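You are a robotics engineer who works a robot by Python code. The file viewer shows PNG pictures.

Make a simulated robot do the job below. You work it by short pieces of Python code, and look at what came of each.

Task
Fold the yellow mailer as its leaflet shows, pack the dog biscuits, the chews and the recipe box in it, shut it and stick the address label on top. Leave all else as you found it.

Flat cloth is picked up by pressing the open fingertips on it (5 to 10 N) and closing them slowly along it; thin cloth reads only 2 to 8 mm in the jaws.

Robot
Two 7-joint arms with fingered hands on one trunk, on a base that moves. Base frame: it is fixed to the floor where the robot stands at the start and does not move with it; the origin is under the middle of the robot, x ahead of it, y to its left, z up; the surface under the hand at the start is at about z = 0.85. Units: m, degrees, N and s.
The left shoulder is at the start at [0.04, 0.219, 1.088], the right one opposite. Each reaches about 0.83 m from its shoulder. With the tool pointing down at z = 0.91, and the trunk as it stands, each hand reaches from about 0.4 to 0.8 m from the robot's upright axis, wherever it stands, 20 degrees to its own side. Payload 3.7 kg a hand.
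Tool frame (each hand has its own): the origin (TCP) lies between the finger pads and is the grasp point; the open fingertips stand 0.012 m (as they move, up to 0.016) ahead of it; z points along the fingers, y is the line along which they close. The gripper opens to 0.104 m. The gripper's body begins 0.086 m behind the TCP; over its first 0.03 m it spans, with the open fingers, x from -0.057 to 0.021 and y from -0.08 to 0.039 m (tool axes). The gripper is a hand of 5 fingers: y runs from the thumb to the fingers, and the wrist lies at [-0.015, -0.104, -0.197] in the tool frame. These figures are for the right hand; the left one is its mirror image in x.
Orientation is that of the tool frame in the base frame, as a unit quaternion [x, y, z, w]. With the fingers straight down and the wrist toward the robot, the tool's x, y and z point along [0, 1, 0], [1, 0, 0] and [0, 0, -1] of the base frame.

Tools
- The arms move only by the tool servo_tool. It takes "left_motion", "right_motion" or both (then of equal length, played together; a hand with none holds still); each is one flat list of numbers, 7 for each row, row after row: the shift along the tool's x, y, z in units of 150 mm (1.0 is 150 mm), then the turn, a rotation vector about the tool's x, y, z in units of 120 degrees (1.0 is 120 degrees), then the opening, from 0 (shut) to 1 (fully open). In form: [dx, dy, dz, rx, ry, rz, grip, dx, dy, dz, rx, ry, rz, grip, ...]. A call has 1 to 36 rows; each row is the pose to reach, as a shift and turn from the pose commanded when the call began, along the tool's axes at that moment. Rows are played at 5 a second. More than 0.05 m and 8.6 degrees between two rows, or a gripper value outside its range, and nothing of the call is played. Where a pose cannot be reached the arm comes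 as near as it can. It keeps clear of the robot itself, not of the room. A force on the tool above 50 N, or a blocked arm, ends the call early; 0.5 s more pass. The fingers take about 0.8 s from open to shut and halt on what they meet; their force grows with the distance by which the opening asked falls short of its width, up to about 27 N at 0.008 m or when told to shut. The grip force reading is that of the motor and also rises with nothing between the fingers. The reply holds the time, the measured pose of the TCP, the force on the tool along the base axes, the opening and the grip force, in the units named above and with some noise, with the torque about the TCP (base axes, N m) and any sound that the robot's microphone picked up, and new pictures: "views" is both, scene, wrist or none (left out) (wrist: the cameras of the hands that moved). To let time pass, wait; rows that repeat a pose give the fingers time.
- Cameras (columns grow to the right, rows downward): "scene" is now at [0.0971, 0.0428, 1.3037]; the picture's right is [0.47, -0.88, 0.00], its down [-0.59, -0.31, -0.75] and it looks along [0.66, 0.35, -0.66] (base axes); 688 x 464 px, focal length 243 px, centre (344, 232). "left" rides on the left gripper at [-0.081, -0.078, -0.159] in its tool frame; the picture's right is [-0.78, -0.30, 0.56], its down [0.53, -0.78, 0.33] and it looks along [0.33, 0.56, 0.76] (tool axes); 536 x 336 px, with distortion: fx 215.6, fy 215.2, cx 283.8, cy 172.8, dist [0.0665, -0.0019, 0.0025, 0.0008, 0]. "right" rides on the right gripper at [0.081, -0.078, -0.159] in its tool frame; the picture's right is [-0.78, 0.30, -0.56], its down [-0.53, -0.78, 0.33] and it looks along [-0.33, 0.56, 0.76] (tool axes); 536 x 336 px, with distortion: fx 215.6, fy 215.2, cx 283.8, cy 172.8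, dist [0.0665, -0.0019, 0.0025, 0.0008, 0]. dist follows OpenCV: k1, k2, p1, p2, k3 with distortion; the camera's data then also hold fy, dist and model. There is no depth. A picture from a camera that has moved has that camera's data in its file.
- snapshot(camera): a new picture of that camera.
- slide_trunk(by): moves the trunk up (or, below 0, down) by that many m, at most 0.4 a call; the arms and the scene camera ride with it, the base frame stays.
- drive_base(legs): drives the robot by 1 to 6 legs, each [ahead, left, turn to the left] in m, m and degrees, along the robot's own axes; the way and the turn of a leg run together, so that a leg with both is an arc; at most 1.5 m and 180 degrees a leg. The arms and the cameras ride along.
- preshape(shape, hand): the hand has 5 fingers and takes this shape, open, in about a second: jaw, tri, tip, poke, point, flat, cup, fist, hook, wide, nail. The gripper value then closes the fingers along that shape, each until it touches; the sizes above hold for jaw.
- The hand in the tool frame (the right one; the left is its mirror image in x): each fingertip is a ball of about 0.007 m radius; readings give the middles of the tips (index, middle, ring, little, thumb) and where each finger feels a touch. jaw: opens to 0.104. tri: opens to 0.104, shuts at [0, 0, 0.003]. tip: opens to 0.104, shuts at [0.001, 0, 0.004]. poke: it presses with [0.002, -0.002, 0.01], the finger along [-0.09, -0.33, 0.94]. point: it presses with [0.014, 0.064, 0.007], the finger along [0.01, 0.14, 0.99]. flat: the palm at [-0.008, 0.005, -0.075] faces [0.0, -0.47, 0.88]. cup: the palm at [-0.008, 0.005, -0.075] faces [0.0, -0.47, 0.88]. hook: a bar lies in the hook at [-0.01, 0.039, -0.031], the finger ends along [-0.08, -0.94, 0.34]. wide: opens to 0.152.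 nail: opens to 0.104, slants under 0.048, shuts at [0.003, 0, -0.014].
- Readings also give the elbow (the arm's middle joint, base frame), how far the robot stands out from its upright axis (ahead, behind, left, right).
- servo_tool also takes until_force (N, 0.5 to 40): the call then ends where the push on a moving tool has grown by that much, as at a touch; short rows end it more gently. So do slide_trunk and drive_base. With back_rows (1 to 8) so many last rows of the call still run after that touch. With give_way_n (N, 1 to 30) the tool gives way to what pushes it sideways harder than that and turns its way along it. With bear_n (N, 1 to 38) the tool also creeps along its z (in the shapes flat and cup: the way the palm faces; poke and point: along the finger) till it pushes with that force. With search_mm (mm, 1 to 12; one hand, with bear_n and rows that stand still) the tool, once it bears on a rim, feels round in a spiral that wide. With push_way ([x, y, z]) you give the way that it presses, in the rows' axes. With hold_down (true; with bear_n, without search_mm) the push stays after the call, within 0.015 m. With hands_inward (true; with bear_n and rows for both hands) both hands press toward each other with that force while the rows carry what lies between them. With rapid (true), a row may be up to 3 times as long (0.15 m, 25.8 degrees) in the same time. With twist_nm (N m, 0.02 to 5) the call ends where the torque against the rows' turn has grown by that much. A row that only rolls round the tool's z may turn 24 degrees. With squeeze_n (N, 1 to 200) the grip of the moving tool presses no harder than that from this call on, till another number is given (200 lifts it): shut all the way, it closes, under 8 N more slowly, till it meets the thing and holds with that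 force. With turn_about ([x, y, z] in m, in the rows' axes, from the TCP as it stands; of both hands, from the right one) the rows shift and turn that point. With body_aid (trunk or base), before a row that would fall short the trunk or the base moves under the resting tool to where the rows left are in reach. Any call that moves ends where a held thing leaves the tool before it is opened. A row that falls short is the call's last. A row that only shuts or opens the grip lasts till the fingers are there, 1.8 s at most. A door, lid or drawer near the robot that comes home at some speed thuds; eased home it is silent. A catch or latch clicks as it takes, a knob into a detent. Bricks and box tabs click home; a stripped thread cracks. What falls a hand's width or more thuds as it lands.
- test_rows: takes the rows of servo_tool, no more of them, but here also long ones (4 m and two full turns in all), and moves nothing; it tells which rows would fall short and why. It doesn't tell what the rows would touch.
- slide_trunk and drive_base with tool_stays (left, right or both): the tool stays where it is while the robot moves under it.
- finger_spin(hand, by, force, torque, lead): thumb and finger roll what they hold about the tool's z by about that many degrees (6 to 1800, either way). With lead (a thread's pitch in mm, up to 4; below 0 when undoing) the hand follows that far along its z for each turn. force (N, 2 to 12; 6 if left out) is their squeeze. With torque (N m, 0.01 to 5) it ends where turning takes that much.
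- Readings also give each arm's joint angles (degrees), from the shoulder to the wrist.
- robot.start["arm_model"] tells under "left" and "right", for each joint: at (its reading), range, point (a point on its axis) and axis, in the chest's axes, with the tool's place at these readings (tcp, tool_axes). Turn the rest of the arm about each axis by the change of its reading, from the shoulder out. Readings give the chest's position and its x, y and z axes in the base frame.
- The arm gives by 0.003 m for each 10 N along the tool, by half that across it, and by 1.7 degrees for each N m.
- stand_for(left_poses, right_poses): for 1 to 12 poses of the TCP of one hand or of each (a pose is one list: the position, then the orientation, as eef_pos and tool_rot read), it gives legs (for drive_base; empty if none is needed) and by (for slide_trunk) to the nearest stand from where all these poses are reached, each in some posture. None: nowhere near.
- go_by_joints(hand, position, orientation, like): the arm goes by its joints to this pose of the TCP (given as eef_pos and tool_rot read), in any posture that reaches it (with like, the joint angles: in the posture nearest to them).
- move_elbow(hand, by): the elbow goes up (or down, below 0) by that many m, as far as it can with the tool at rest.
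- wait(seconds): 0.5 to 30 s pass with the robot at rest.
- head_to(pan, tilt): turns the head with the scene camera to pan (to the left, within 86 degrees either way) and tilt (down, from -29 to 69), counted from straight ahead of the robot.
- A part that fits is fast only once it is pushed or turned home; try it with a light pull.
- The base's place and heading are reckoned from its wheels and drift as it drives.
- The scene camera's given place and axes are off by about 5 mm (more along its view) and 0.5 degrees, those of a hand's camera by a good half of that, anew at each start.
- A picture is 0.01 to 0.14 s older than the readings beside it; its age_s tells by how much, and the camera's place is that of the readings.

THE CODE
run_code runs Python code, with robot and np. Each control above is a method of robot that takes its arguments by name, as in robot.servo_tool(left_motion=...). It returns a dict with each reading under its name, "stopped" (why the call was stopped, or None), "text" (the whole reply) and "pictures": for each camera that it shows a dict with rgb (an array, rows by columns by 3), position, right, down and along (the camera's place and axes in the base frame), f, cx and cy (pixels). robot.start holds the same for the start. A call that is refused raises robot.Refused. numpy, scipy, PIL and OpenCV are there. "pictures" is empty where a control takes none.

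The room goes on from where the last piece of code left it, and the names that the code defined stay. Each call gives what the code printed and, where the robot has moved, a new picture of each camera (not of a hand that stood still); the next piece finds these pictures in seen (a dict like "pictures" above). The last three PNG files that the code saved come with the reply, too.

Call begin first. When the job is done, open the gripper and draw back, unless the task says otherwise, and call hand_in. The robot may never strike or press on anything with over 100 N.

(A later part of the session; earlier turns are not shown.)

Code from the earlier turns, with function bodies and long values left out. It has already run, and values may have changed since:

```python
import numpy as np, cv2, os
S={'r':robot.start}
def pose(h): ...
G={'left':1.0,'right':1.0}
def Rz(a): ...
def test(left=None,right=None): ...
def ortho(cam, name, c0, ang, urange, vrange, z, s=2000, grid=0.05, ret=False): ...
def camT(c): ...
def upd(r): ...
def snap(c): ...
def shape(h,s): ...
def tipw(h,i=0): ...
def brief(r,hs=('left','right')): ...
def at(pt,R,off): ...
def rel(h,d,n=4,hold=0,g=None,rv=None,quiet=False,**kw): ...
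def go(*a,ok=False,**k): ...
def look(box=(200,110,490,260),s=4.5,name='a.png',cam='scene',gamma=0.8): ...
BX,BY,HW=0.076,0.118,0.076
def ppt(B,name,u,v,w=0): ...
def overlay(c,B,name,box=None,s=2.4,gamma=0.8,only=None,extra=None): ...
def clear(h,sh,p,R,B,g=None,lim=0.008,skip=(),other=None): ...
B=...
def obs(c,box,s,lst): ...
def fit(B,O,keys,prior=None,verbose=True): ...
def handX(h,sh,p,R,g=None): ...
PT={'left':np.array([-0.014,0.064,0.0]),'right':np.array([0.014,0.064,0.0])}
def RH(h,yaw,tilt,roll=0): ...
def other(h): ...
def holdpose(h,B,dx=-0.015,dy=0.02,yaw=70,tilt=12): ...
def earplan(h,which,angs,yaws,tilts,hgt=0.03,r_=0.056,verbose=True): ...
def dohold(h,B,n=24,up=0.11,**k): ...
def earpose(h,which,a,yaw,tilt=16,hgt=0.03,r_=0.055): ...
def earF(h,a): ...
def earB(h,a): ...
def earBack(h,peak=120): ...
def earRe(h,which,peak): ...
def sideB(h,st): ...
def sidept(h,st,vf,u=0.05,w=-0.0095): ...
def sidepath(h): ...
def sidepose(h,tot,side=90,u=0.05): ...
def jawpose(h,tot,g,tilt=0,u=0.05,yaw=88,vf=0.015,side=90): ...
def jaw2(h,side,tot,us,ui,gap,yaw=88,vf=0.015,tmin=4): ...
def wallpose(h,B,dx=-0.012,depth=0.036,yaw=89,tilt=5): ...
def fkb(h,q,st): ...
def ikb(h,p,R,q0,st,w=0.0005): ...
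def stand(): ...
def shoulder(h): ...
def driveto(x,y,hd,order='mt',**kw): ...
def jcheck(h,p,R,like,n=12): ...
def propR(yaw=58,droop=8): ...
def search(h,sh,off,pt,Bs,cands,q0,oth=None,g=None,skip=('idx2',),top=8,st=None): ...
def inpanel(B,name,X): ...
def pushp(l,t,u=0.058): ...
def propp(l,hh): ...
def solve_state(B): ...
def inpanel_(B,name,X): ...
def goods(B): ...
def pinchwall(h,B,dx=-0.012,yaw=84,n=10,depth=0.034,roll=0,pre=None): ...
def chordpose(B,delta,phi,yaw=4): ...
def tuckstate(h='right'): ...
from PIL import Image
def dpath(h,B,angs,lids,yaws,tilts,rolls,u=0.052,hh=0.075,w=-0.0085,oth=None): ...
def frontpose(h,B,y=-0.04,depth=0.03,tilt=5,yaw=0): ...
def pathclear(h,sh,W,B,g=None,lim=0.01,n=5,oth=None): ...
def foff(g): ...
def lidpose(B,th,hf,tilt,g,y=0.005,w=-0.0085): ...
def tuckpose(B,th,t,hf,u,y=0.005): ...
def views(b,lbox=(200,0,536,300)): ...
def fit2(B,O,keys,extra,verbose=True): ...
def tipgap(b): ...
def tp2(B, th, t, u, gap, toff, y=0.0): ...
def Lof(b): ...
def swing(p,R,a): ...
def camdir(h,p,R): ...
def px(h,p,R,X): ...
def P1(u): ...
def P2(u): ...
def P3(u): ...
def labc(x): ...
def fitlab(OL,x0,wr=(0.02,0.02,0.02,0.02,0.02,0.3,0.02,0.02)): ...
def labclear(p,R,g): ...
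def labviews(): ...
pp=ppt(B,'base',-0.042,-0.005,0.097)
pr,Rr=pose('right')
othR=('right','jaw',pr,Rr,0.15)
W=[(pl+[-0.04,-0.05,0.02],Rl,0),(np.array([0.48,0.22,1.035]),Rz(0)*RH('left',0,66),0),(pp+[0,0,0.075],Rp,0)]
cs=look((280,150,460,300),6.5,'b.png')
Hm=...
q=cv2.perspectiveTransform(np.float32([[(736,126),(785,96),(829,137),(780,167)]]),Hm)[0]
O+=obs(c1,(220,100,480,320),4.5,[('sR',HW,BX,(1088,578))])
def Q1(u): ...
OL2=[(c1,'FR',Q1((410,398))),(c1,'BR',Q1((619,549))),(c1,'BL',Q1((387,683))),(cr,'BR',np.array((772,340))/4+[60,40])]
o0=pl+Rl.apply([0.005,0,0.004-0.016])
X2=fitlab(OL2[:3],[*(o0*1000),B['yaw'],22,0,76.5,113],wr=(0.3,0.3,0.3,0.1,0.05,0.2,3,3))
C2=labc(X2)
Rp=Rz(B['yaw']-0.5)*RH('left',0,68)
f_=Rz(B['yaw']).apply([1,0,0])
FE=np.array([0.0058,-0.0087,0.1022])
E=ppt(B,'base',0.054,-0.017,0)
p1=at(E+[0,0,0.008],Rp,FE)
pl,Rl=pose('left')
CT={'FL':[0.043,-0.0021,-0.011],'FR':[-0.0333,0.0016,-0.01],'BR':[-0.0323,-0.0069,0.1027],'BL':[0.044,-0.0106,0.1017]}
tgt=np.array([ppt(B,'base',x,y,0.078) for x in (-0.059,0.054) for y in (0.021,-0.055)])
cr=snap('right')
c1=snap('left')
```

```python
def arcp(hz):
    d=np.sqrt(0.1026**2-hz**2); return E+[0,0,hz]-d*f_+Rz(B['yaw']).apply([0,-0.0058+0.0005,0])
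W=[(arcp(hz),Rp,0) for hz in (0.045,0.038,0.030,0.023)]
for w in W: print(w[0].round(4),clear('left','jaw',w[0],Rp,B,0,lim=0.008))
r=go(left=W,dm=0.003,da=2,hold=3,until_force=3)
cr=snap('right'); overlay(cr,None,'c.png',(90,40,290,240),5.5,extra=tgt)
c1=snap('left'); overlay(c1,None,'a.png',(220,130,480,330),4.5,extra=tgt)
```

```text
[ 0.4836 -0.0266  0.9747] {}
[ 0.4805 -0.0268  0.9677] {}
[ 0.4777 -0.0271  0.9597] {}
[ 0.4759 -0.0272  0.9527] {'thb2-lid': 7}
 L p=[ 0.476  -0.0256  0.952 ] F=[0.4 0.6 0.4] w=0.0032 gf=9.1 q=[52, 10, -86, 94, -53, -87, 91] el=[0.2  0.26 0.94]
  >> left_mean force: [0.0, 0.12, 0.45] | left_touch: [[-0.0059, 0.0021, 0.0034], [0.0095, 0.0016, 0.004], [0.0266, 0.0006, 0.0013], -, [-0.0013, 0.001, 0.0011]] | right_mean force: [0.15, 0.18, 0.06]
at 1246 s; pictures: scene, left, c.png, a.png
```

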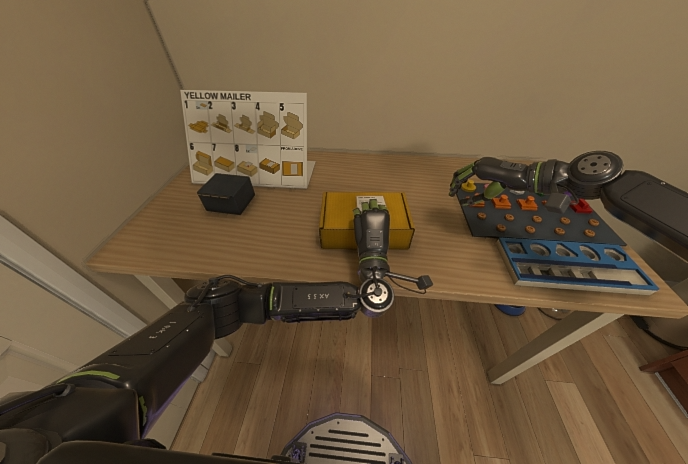

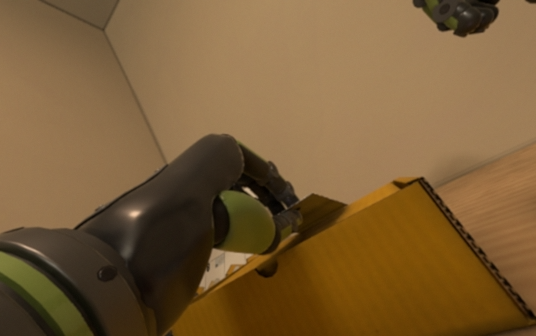

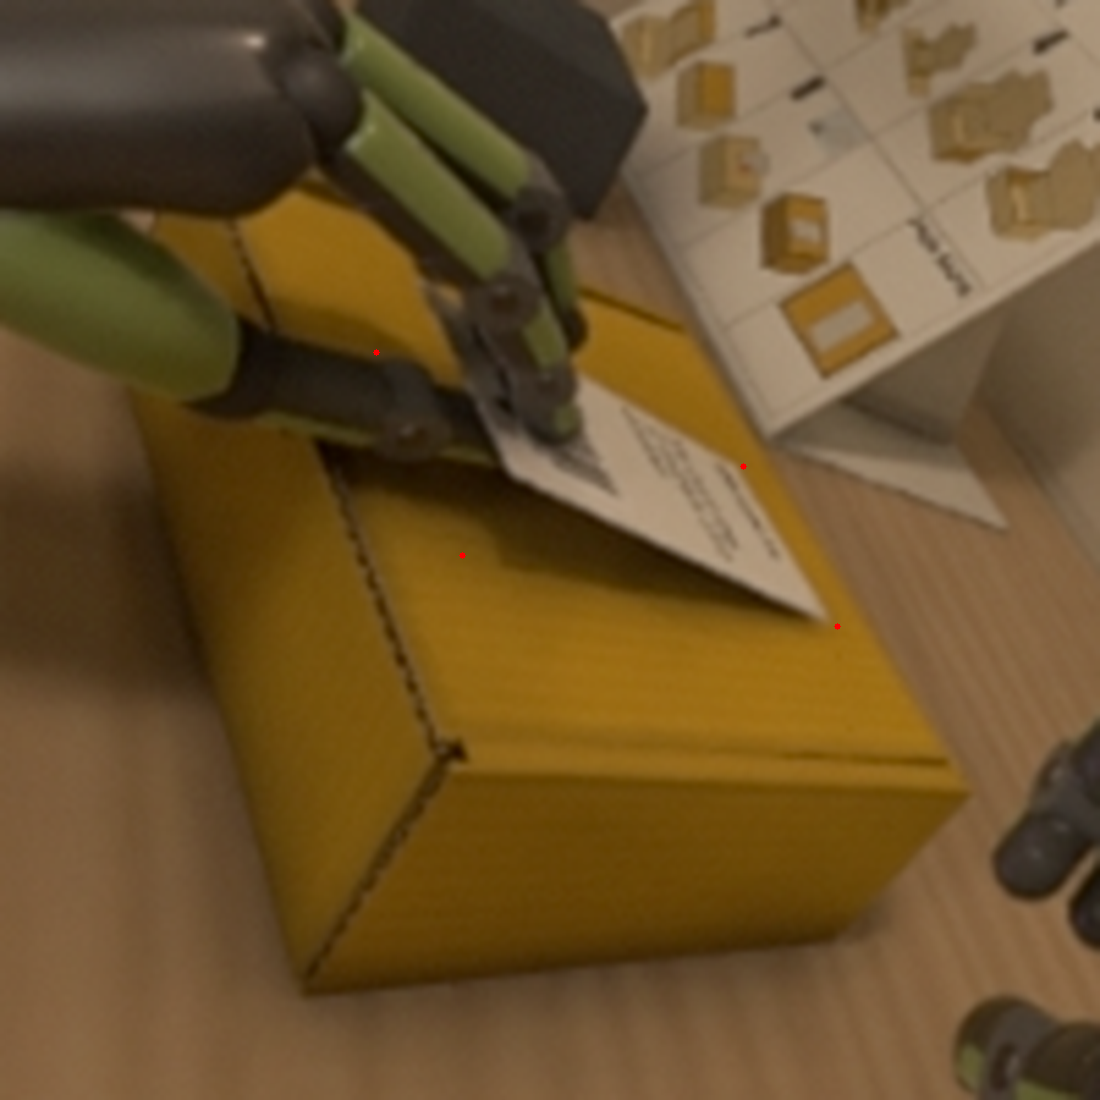

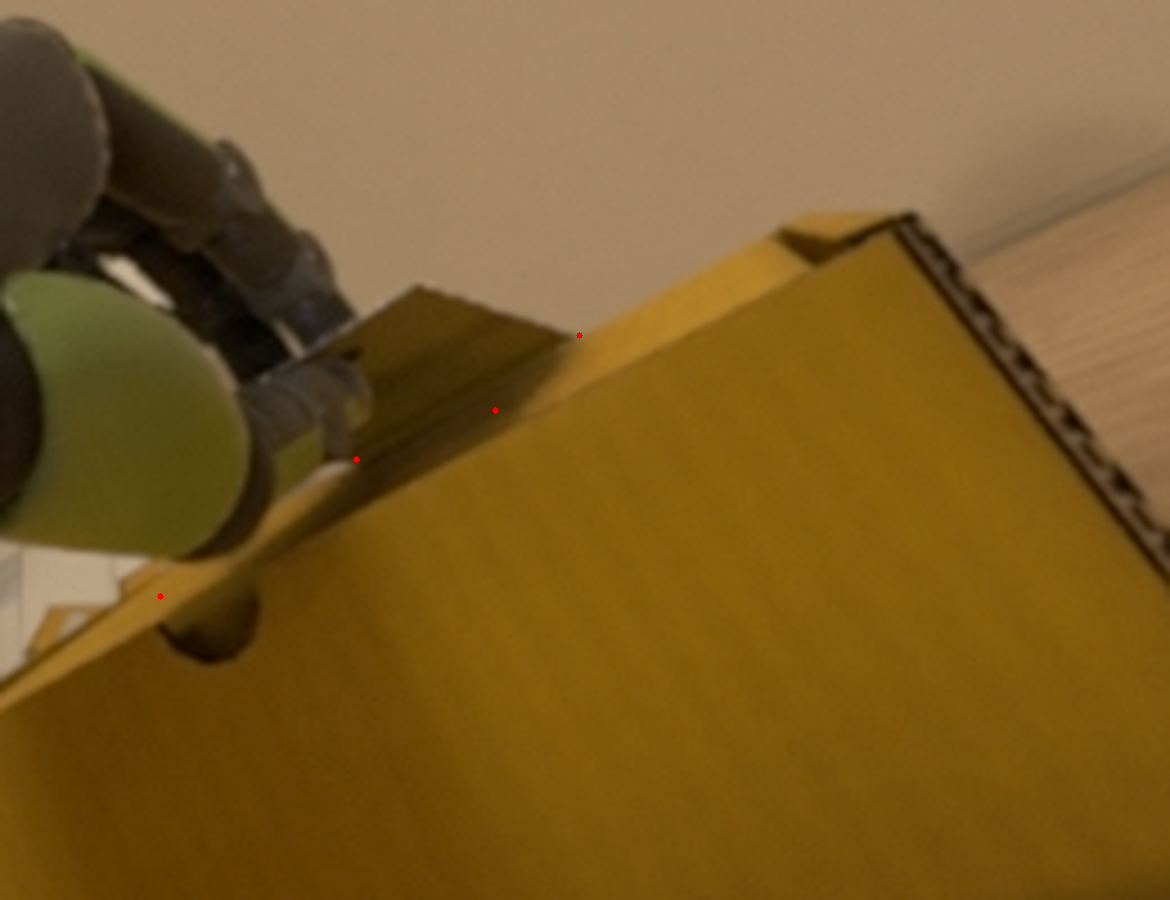

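```python
shape('right','point'); G['right']=0
pl,Rl=pose('left'); othL=('left','jaw',pl,Rl,0.0)
def lidpt(x,y,dz=0):
    X=ppt(B,'base',x,y,0); X[2]=0.930-0.0175*(0.077-x)+dz; return X
Rq=RH('right',58,12,5)
pq=at(lidpt(0.041,-0.017,0.007),Rq,PT['right'])
print(clear('right','point',pq,Rq,B,lim=0.02,other=othL),ikb('right',pq,Rq,S['r']['right_joint angles'],stand()))
W=[(pq+[0,-0.07,0.06],Rq,0),(pq+[0,0,0.04],Rq,0),(pq+[0,0,0.014],Rq,0)]
assert pathclear('right','point',W,B,oth=othL,lim=0.008)
r=go(right=W,dm=0.02,da=6,hold=1)
r=rel('right',[0,0,-0.024],n=12,until_force=5)
print(inpanel(B,'base',tipw('right')))
cr=look((120,60,400,290),4,'c.png',cam='right')
```

```text
right point 0.0 [[0.0146, 0.0648, -0.0012], [-0.0097, -0.0072, -0.0553], [-0.0251, -0.0104, -0.0575], [-0.0383, -0.0099, -0.063], [0.0178, 0.0332, -0.0256]]
{'idx1-lid': 16, 'idx2-lid': -1, 'mid0-lid': 20, 'mid1-lid': 15, 'mid2-lid': 19, 'rng1-lid': 17, 'thb1-lid': 20, 'thb2-lid': 20, 'rng1-dR': 18} ([88, 28, -96, 59, 128, -44, -43], 0.0, 0.0, array([ 0.23, -0.34,  1.13]), 0.551)
 R p=[ 0.5414 -0.0737  0.9359] F=[ 0.4 -0.1  0.3] w=0.0 gf=0.0 q=[90, 29, -97, 62, 126, -44, -40] el=[ 0.24 -0.35  1.14]
  >> left_touch: [[-0.0057, 0.0019, 0.0039], [0.0097, 0.0021, 0.0042], [0.0271, 0.0009, 0.0012], -, [-0.0009, 0.0, 0.0017]]
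 R p=[ 0.5427 -0.0727  0.9225] F=[-0.3 -0.5  2.5] w=0.0 gf=0.1 q=[88, 29, -96, 62, 126, -43, -41] el=[ 0.23 -0.35  1.12]
  >> left_touch: [[-0.0055, 0.002, 0.0045], [0.011, 0.0014, 0.004], [0.0267, 0.0014, 0.0013], -, [-0.0011, 0.0011, 0.0008]] | right_touch: [[0.0153, 0.0609, 0.0055], -, -, -, -]
  STOP stopped in row 11 (right hand): the force on the tool changed by as much as was asked; the commanded pose now lies on the row's line, as far along as 
[ 0.0424 -0.0154  0.0866]
at 1254 s; pictures: scene, right, c.png
```

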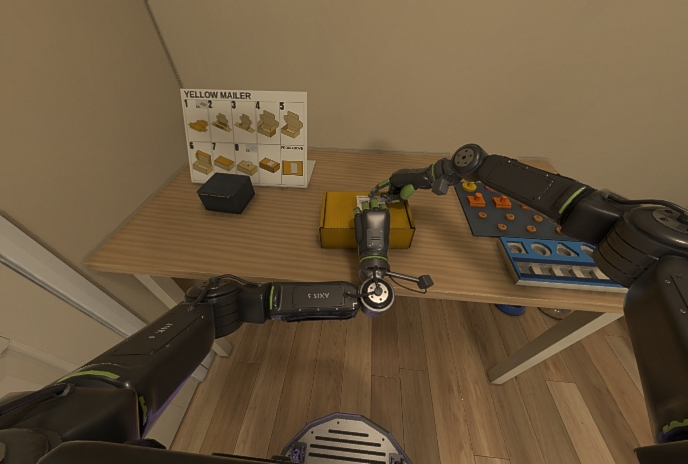

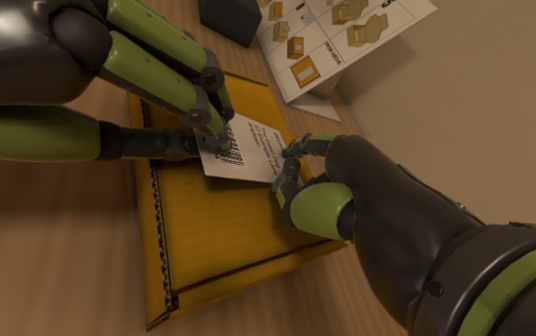

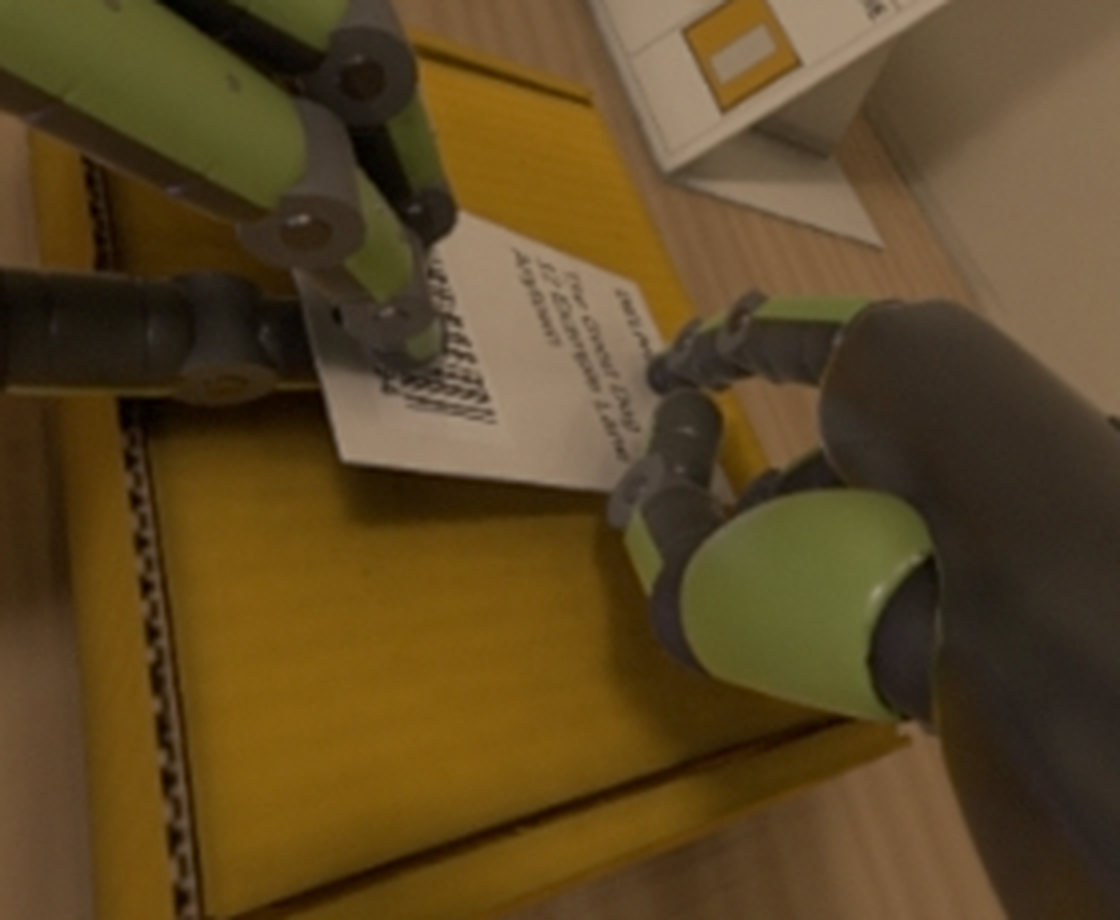

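```python
r=rel('right',[0,0,-0.002],n=2,hold=3)
pl,Rl=pose('left'); yv=Rl.apply([0,1,0])
r=go(left=[(pl+0.006*yv,Rl,0.15)],dm=0.002,hold=3)
print(clear('left','jaw',*pose('left'),B,0.15,lim=0.008))
pl,Rl=pose('left')
r=go(left=[(pl-0.035*f_,Rl,0.15)],dm=0.003,hold=3)
cr=look((120,60,400,290),4,'c.png',cam='right')
```

```text
R p=[ 0.5424 -0.0727  0.9224] F=[1.1 0.8 4.6] w=0.0961 gf=0.1 q=[88, 29, -96, 62, 126, -43, -41] el=[ 0.23 -0.35  1.12]
  >> left_mean force: [-0.43, -0.09, -0.28] | left_touch: [[-0.0056, 0.002, 0.0044], [0.0117, 0.002, 0.0041], [0.0273, 0.001, 0.0006], -, [-0.0012, 0.0008, 0.0015]] | right_mean force: [0.87, 0.16, 4.25] | right_touch: [[0.0135, 0.0607, 0.0044], -, -, -, -]
 L p=[ 0.4777 -0.0251  0.9576] F=[-0.5 -0.5  0.2] w=0.0179 gf=0.0 q=[52, 10, -85, 95, -52, -86, 90] el=[0.2  0.26 0.94]
  >> left_mean force: [0.07, 0.07, -0.5] | left_touch: [-, -, -, -, [-0.0001, -0.012, 0.0015]] | right_mean force: [0.5, 0.39, 4.71] | right_touch: [[0.0139, 0.0605, 0.0049], -, -, -, -]
{'thb2-lid': 5}
 L p=[ 0.4439 -0.0283  0.956 ] F=[ 0.1 -0.6 -0.7] w=0.0163 gf=0.0 q=[50, 11, -86, 100, -55, -90, 87] el=[0.19 0.26 0.93]
  >> left_mean force: [-0.12, 0.06, 0.22] | right_mean force: [-0.1, -0.36, 2.61] | right_touch: [[0.0131, 0.0609, 0.0055], -, -, -, -]
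at 1260 s; pictures: scene, right, left, c.png
```

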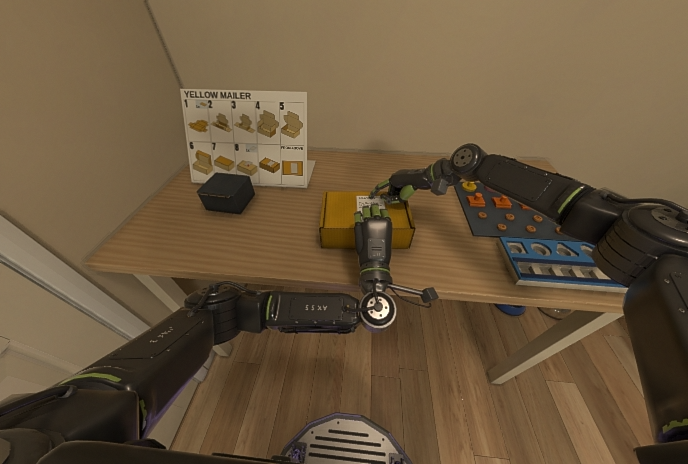

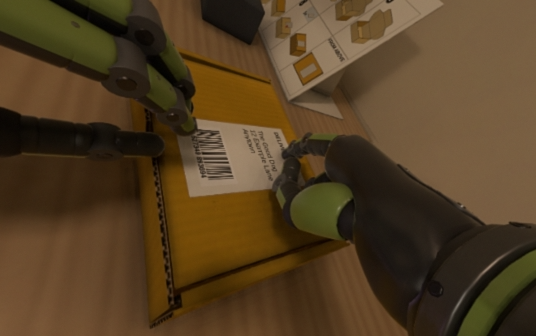

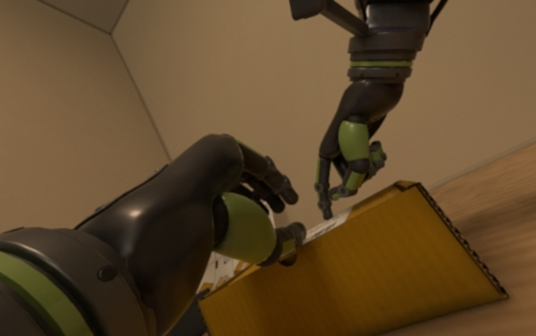

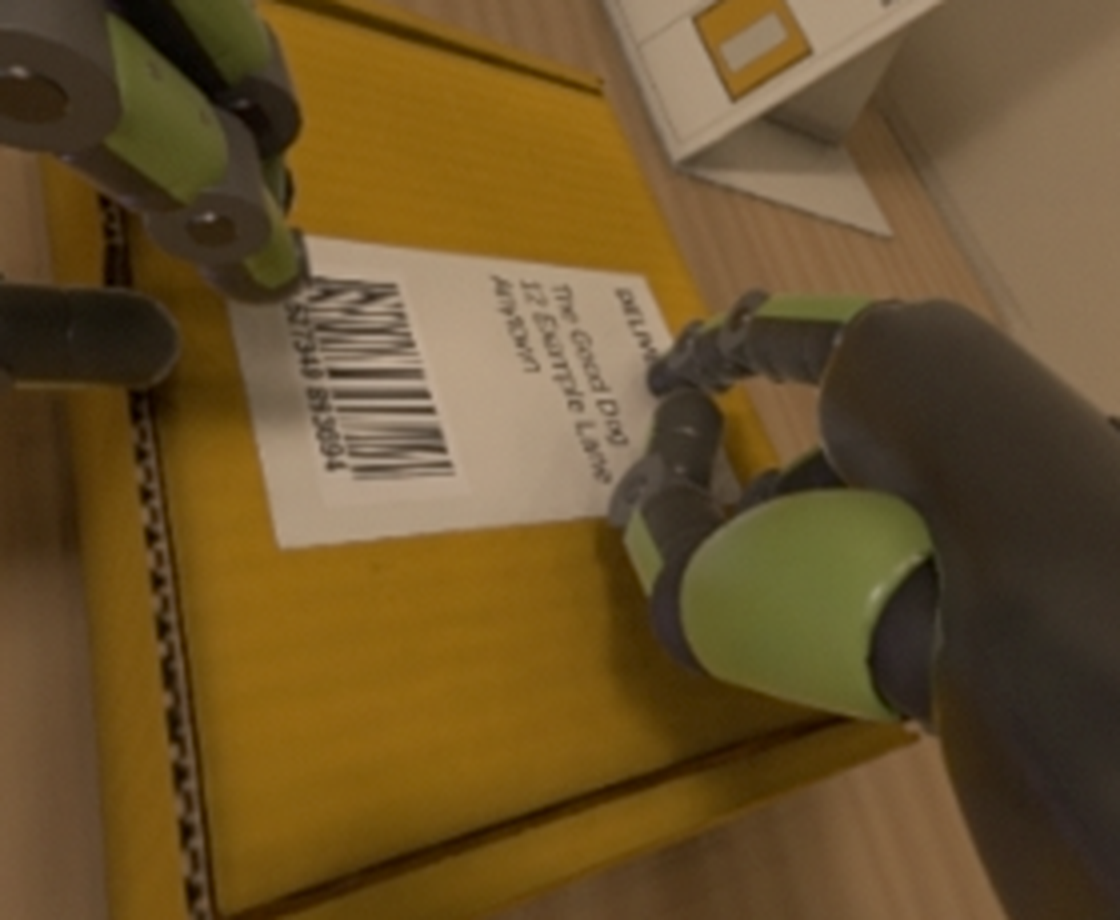

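```python
pl,Rl=pose('left')
W=[(pl-0.03*f_+[0,0.0,0.02],Rl,0.15),(np.array([0.41,0.10,1.02]),RH('left',5,60,0),0.3),(np.array([0.44,0.20,1.04]),RH('left',15,45,0),0.5)]
test(left=W)
r=go(left=W,dm=0.02,da=5)
def dab(x,y,N=7):
    p=at(lidpt(x,y,0.007),Rq,PT['right']); pc,_=pose('right')
    go(right=[(np.r_[pc[:2],max(pc[2],p[2])+0.009],Rq,0),(p+[0,0,0.009],Rq,0),(p+[0,0,0.004],Rq,0)],dm=0.012,quiet=True)
    r=rel('right',[0,0,-0.014],n=10,until_force=N,quiet=True)
    r=rel('right',[0,0,-0.001],n=1,hold=2,quiet=True)
    m=[l for l in r['text'].split('\n') if l.startswith('right_mean') or 'sound' in l]
    print((x,y),inpanel(B,'base',tipw('right')),m,[t is not None for t in r['right_touch']])
for x in (0.044,0.026,0.009,-0.008,-0.025,-0.04,-0.052): dab(x,-0.016)
r=rel('right',[0,0,0.03],n=4,quiet=True)
cs=look((300,170,440,270),8,'b.png')
```

```text
every row is in reach
left fingertips at the last pose, as now bent (base frame): [[0.533, 0.161, 1.049], [0.534, 0.178, 1.049], [0.534, 0.195, 1.051], [0.527, 0.21, 1.061], [0.511, 0.169, 1.027]]
 L p=[0.4395 0.1981 1.0417] F=[-0.1 -0.5 -0.4] w=0.0503 gf=0.1 q=[66, 68, -70, 130, 6, -46, 77] el=[0.07 0.51 1.09]
  >> right_touch: [[0.0127, 0.0621, 0.005], -, -, -, -]
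(0.044, -0.016) [ 0.0423 -0.019   0.0817] ['right_mean force: [0.29, 0.3, 3.79]'] [True, False, False, False, False]
(0.026, -0.016) [ 0.0279 -0.0175  0.0825] ['right_mean force: [-0.22, -0.37, 4.87]'] [True, False, False, False, False]
(0.009, -0.016) [ 0.0089 -0.018   0.0822] ['right_mean force: [-0.29, -0.98, 4.45]'] [True, False, False, False, False]
(-0.008, -0.016) [-0.0088 -0.0159  0.0812] ['right_mean force: [-0.71, -0.99, 3.49]'] [True, False, False, False, False]
(-0.025, -0.016) [-0.0247 -0.0158  0.0793] ['right_mean force: [-0.45, 0.45, 4.25]'] [True, False, False, False, False]
(-0.04, -0.016) [-0.0422 -0.018   0.0818] ['right_mean force: [-0.98, -0.85, 4.86]'] [True, False, False, False, False]
(-0.052, -0.016) [-0.0508 -0.0148  0.0778] ['right_mean force: [-0.13, -0.37, 4.72]'] [True, False, False, False, False]
at 1296 s; pictures: scene, right, left, b.png
```

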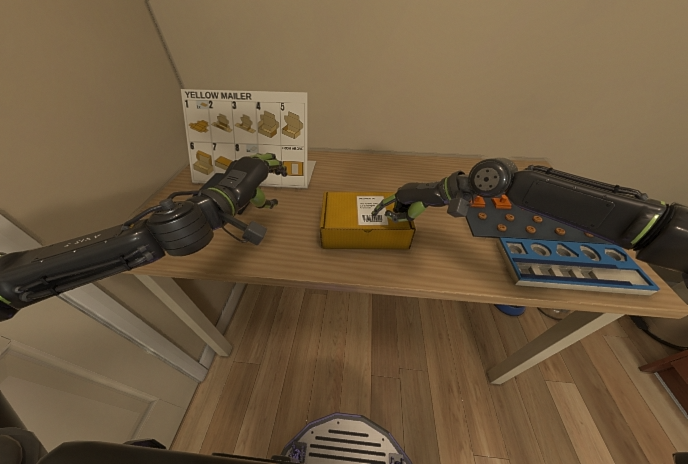

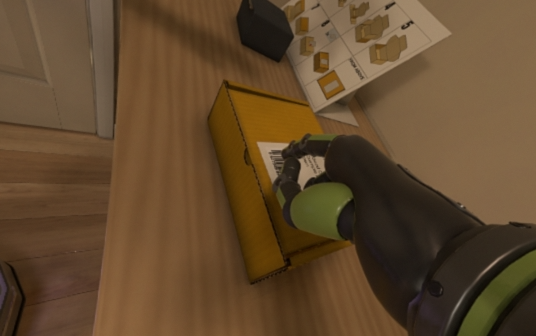

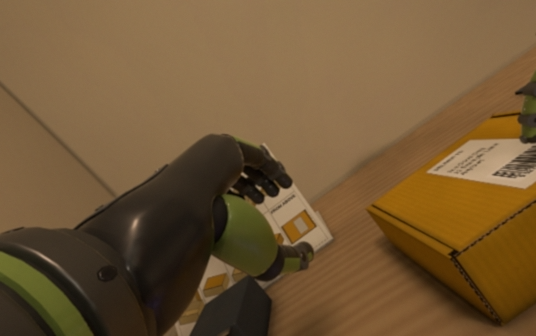

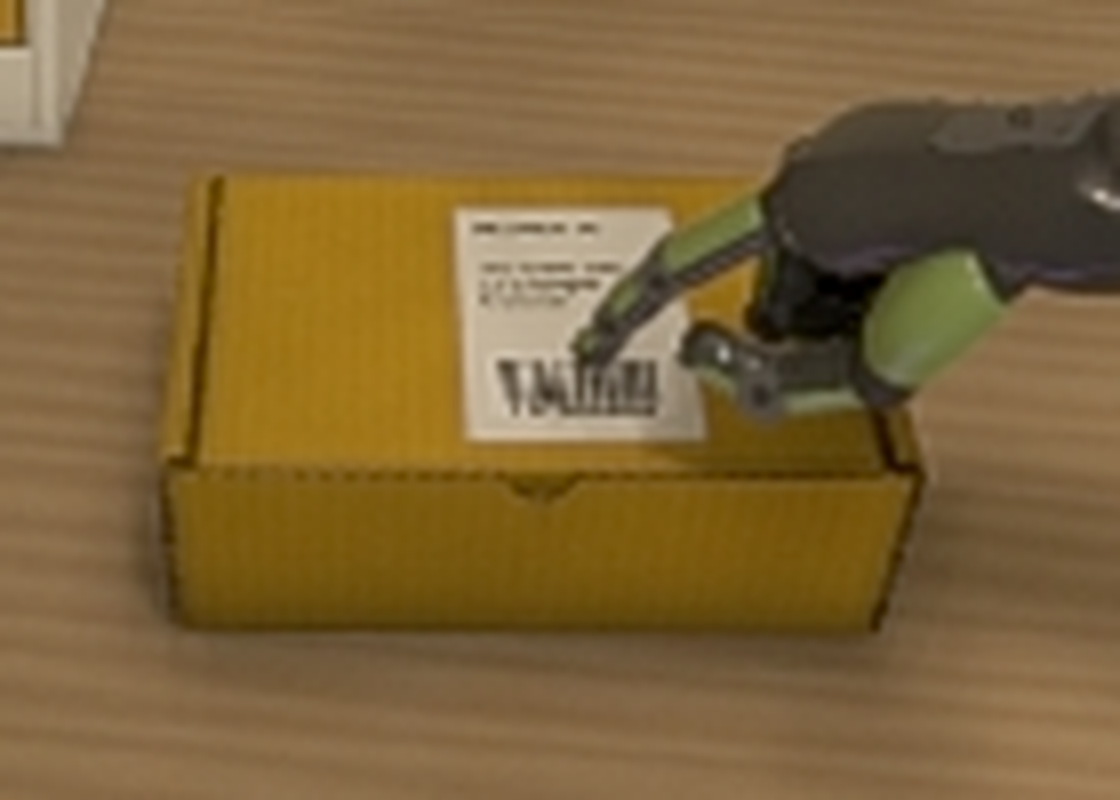

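```python
def dab2(x,y,N=8):
    p=at(lidpt(x,y,0.006),Rq,PT['right']); pc,_=pose('right')
    go(right=[(np.r_[pc[:2],max(pc[2],p[2])+0.009],Rq,0),(p+[0,0,0.009],Rq,0),(p+[0,0,0.003],Rq,0)],dm=0.012,quiet=True)
    r=rel('right',[0,0,-0.014],n=10,until_force=4,quiet=True)
    way=[float(v) for v in pose('right')[1].inv().apply([0,0,-1])]
    r=rel('right',[0,0,0],n=5,bear_n=N,push_way=way,quiet=True)
    print((x,y),inpanel(B,'base',tipw('right')),r['right_contact_force'],[l for l in r['text'].split('\n') if l.startswith('right_mean') or 'sound' in l],r['stopped'])
for x in (-0.049,-0.026,-0.003,0.02,0.043): dab2(x,0.009)
for x in (0.043,0.02,-0.003,-0.026,-0.049): dab2(x,-0.041)
for x in (-0.045,-0.022,0.0,0.022,0.043): dab2(x,-0.016)
r=rel('right',[0,0,0.03],n=4,quiet=True)
cs0=look((300,170,440,270),8,'b.png')
```

```text
(-0.049, 0.009) [-0.0492  0.0072  0.0789] [-0.7 -0.8  7.4] ['right_mean force: [-0.11, -1.14, 5.35]'] None
(-0.026, 0.009) [-0.0257  0.0096  0.0799] [-0.6  0.   6.5] ['right_mean force: [-0.46, -0.58, 5.16]'] None
(-0.003, 0.009) [-0.0031  0.0074  0.0802] [-1.4 -0.8  7.7] ['right_mean force: [-0.78, -0.63, 5.34]'] None
(0.02, 0.009) [0.0197 0.0081 0.0819] [-1.  -1.3  7.3] ['right_mean force: [-0.44, -1.21, 5.75]'] None
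(0.043, 0.009) [0.0429 0.0099 0.0825] [0.1 0.1 7. ] ['right_mean force: [-0.26, -0.79, 5.53]'] None
(0.043, -0.041) [ 0.044  -0.0446  0.0832] [-1.1 -1.7  7.8] ['right_mean force: [-0.39, -1.51, 5.13]'] None
(0.02, -0.041) [ 0.0199 -0.0407  0.0812] [-1.7 -3.3  8.4] ['right_mean force: [-0.83, -2.04, 5.2]'] None
(-0.003, -0.041) [-0.0049 -0.04    0.0821] [-0.5 -0.5  7.2] ['right_mean force: [-0.32, -1.08, 5.73]'] None
(-0.026, -0.041) [-0.0247 -0.0412  0.0799] [-1.  -0.7  7.9] ['right_mean force: [-0.33, -0.26, 5.79]'] None
(-0.049, -0.041) [-0.0478 -0.0419  0.0795] [0.3 0.7 6.4] ['right_mean force: [-0.48, 0.09, 5.49]'] None
(-0.045, -0.016) [-0.0455 -0.0164  0.0795] [-0.8 -1.6  7.6] ['right_mean force: [-0.17, -0.89, 5.32]'] None
(-0.022, -0.016) [-0.023  -0.0169  0.0801] [-1.8 -1.3  8. ] ['right_mean force: [-1.21, -1.12, 5.74]'] None
(0.0, -0.016) [ 0.0022 -0.0155  0.0808] [-1.2 -0.8  7.2] ['right_mean force: [-0.18, -0.14, 5.27]'] None
(0.022, -0.016) [ 0.0189 -0.0177  0.0826] [-2.  -1.1  6.8] ['right_mean force: [-0.37, -0.31, 5.3]'] None
(0.043, -0.016) [ 0.0433 -0.0144  0.082 ] [-0.8  1.2  7.2] ['right_mean force: [-0.12, 0.72, 6.33]'] None
at 1361 s; pictures: scene, right, b.png
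```

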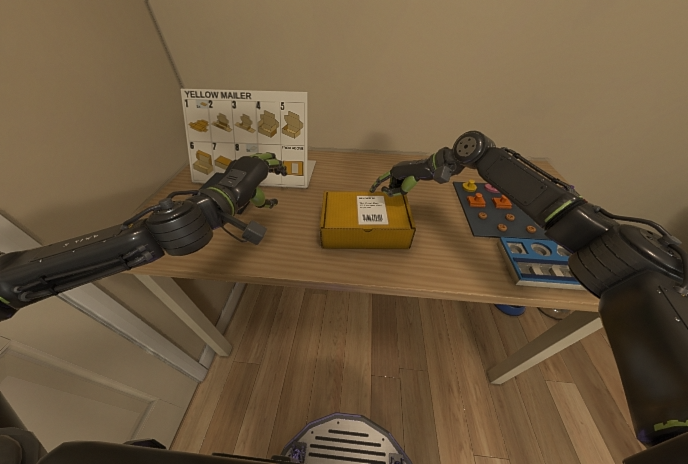

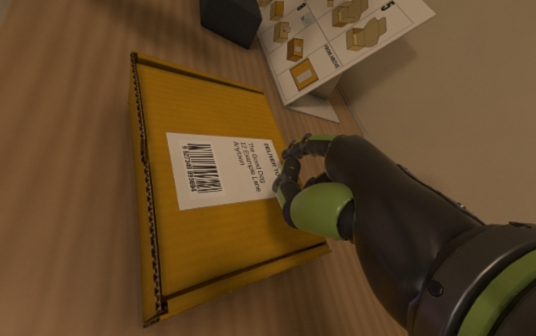

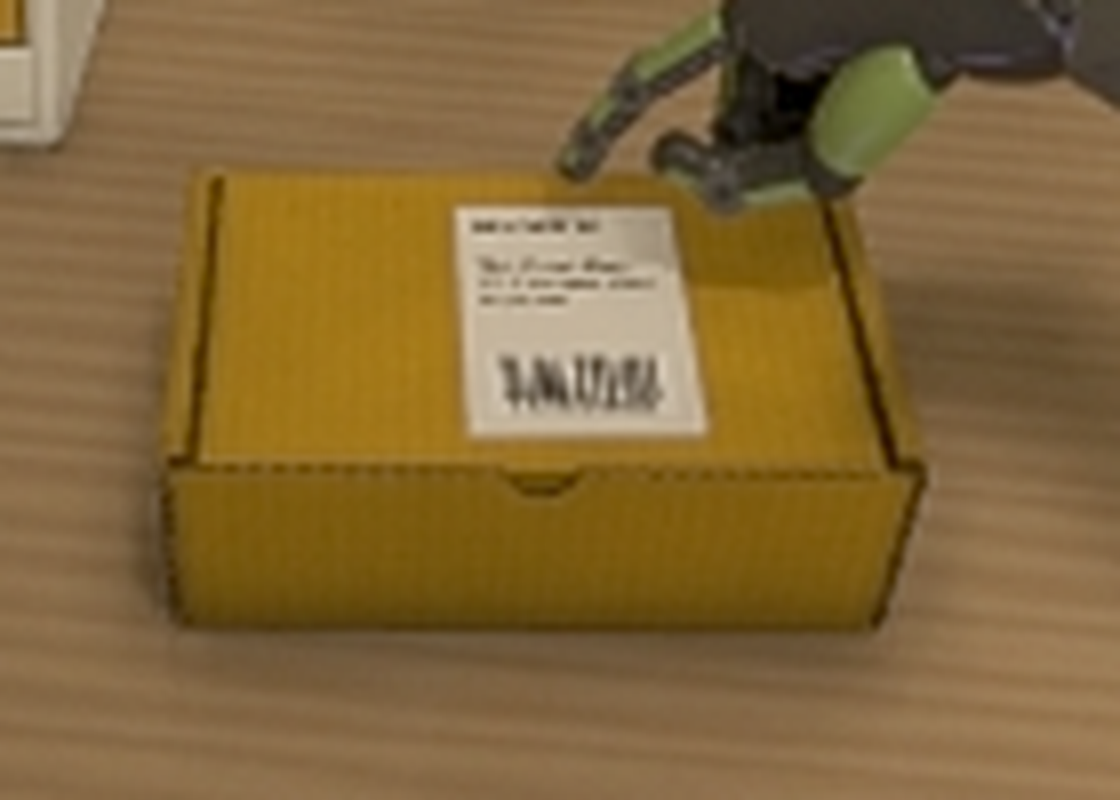

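```python
ca=snap('left')
p=at(lidpt(0.0,-0.02,0.006),Rq,PT['right'])
go(right=[(p+[0,0,0.02],Rq,0),(p+[0,0,0.003],Rq,0)],dm=0.012,quiet=True)
r=rel('right',[0,0,-0.014],n=10,until_force=3,quiet=True)
way=[float(v) for v in pose('right')[1].inv().apply([0,0,-1])]
r=rel('right',[0,0,0],n=4,bear_n=4,push_way=way)
l_=Rz(B['yaw']).apply([0,1,0])
r=rel('right',0.011*l_,n=8,hold=2,bear_n=4,push_way=way)
r=rel('right',[0,0,0.03],n=6,quiet=True)
r=go(right=[(np.array([0.50,-0.2,1.01]),RH('right',50,20,5),0)],dm=0.025,quiet=True)
cs=look((300,170,440,270),8,'b.png'); cb=snap('left')
im=np.concatenate([ca['rgb'][90:336,340:536],cb['rgb'][90:336,340:536]],1); Image.fromarray(im).resize((1176,738),Image.LANCZOS).save('a.png')
```

```text
R p=[ 0.5005 -0.0814  0.9187] F=[ 0.7 -1.3  3.3] w=0.0 gf=0.0 q=[75, 36, -74, 77, 102, -49, -27] el=[ 0.21 -0.39  1.08]
  >> left_mean force: [-0.09, -0.04, 0.06] | right_mean force: [-0.23, -0.25, 2.76] | right_touch: [[0.0129, 0.0622, 0.0055], -, -, -, -]
 R p=[ 0.4991 -0.0705  0.9188] F=[-0.1 -1.3  3.8] w=0.0 gf=0.1 q=[75, 35, -74, 77, 100, -49, -26] el=[ 0.21 -0.38  1.07]
  >> left_mean force: [-0.16, -0.14, -0.24] | right_mean force: [-0.53, -1.96, 3.82] | right_touch: [[0.013, 0.0619, 0.0055], -, -, -, -]
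at 1371 s; pictures: scene, right, b.png, a.png
```

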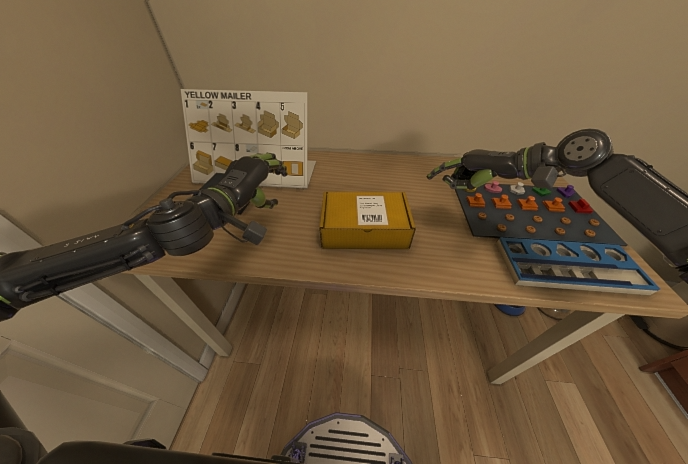

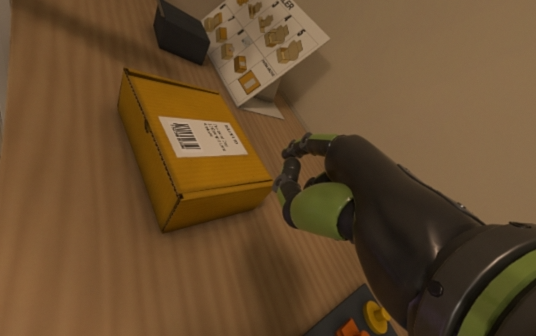

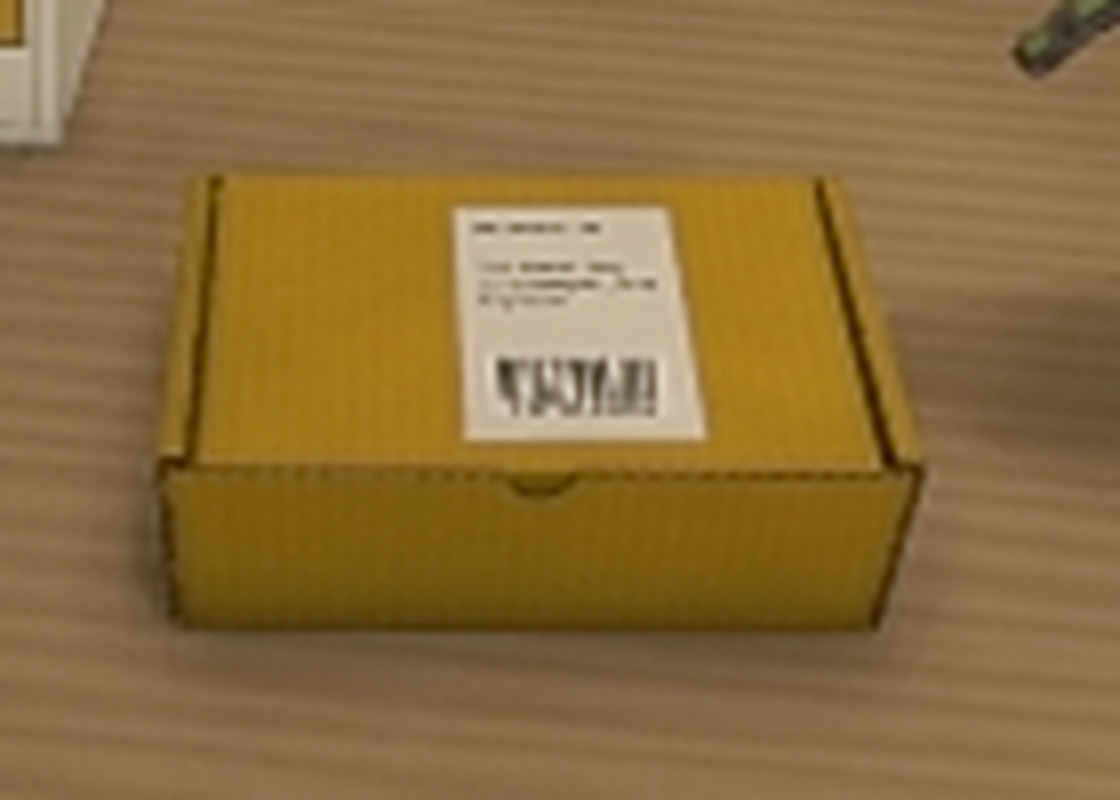

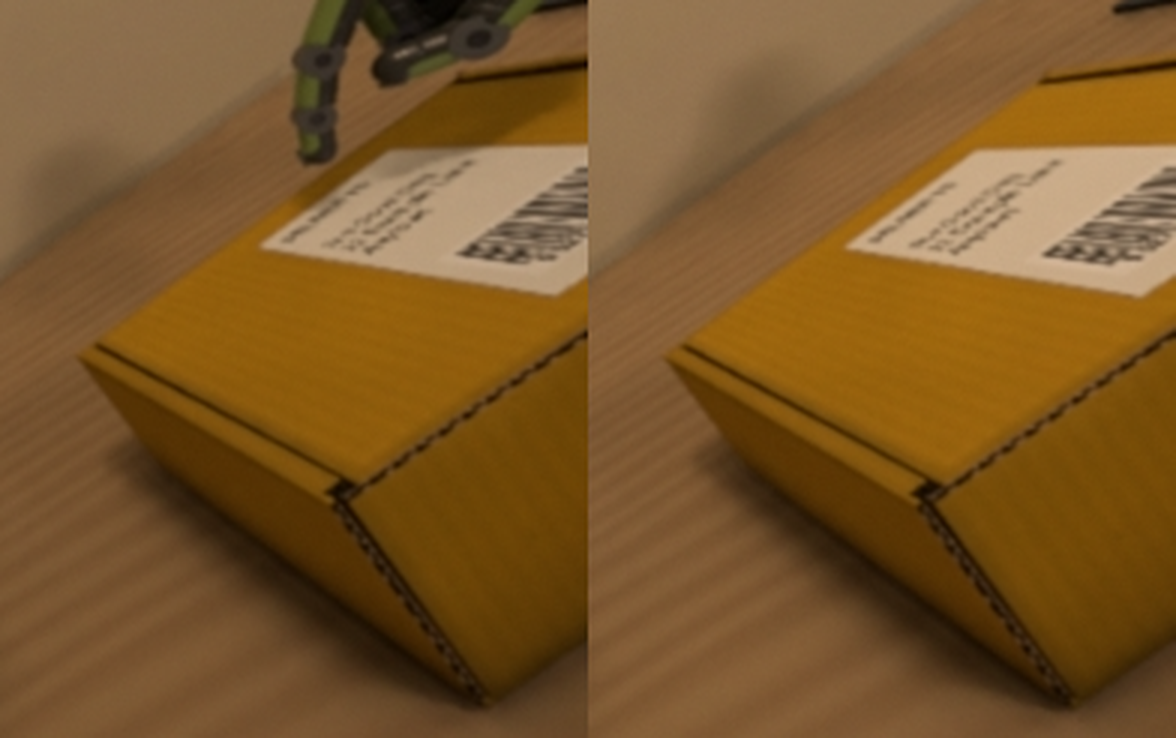

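```python
WR=[(np.array([0.42,-0.21,1.07]),RH('right',35,18,5),0)]
assert pathclear('right','point',WR,B,lim=0.03)
go(right=WR,dm=0.025,quiet=True)
shape('right','jaw')
r=go(left=[(np.array([0.42,0.22,1.08]),RH('left',15,42,0),1.0)],dm=0.025,hold=2)
r=upd(robot.wait(seconds=30)); brief(r)
r=upd(robot.head_to(pan=0,tilt=42))
cs=r['pictures']['scene']
c0=camT(robot.start['pictures']['scene'])
a=ortho(c0,None,(0,0),0,(0.3,1.0),(-0.8,0.72),0.86,s=760,grid=0.1,ret=True); b=ortho(cs,None,(0,0),0,(0.3,1.0),(-0.8,0.72),0.86,s=760,grid=0.1,ret=True)
Image.fromarray(np.concatenate([a,b],0)).save('a.png')
Image.fromarray(np.concatenate([c0['rgb'],cs['rgb']],0)).resize((1032,1392),Image.LANCZOS).save('c.png')
cr=look((50,0,400,300),3.3,'b.png',cam='right')
```

```text
right jaw 0.0968 [[0.0063, 0.0583, 0.0031], [-0.0114, 0.0549, 0.0041], [-0.0273, 0.0496, 0.0022], [-0.0427, 0.0479, -0.0145], [0.0031, -0.0541, 0.0037]]
 L p=[0.4186 0.22   1.0797] F=[-0.5  0.7  0.5] w=0.1 gf=0.0 q=[74, 74, -68, 133, 24, -47, 68] el=[0.05 0.53 1.12]
  >> left_mean force: [0.16, 0.01, 0.31] | right_mean force: [-0.05, 0.27, -0.07]
 L p=[0.4199 0.2202 1.0788] F=[-0.3 -0.6 -0.3] w=0.1 gf=0.0 q=[74, 74, -68, 133, 24, -46, 68] el=[0.05 0.53 1.12]
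 R p=[ 0.4181 -0.2097  1.0694] F=[ 0.3 -0.2 -0.1] w=0.0963 gf=0.0 q=[85, 68, -68, 110, 92, -52, 9] el=[ 0.09 -0.5   1.13]
  >> left_mean force: [0.01, -0.01, -0.01] | right_mean force: [-0.02, 0.04, 0.02]
at 1408 s; pictures: scene, right, left, a.png, c.png, b.png
```

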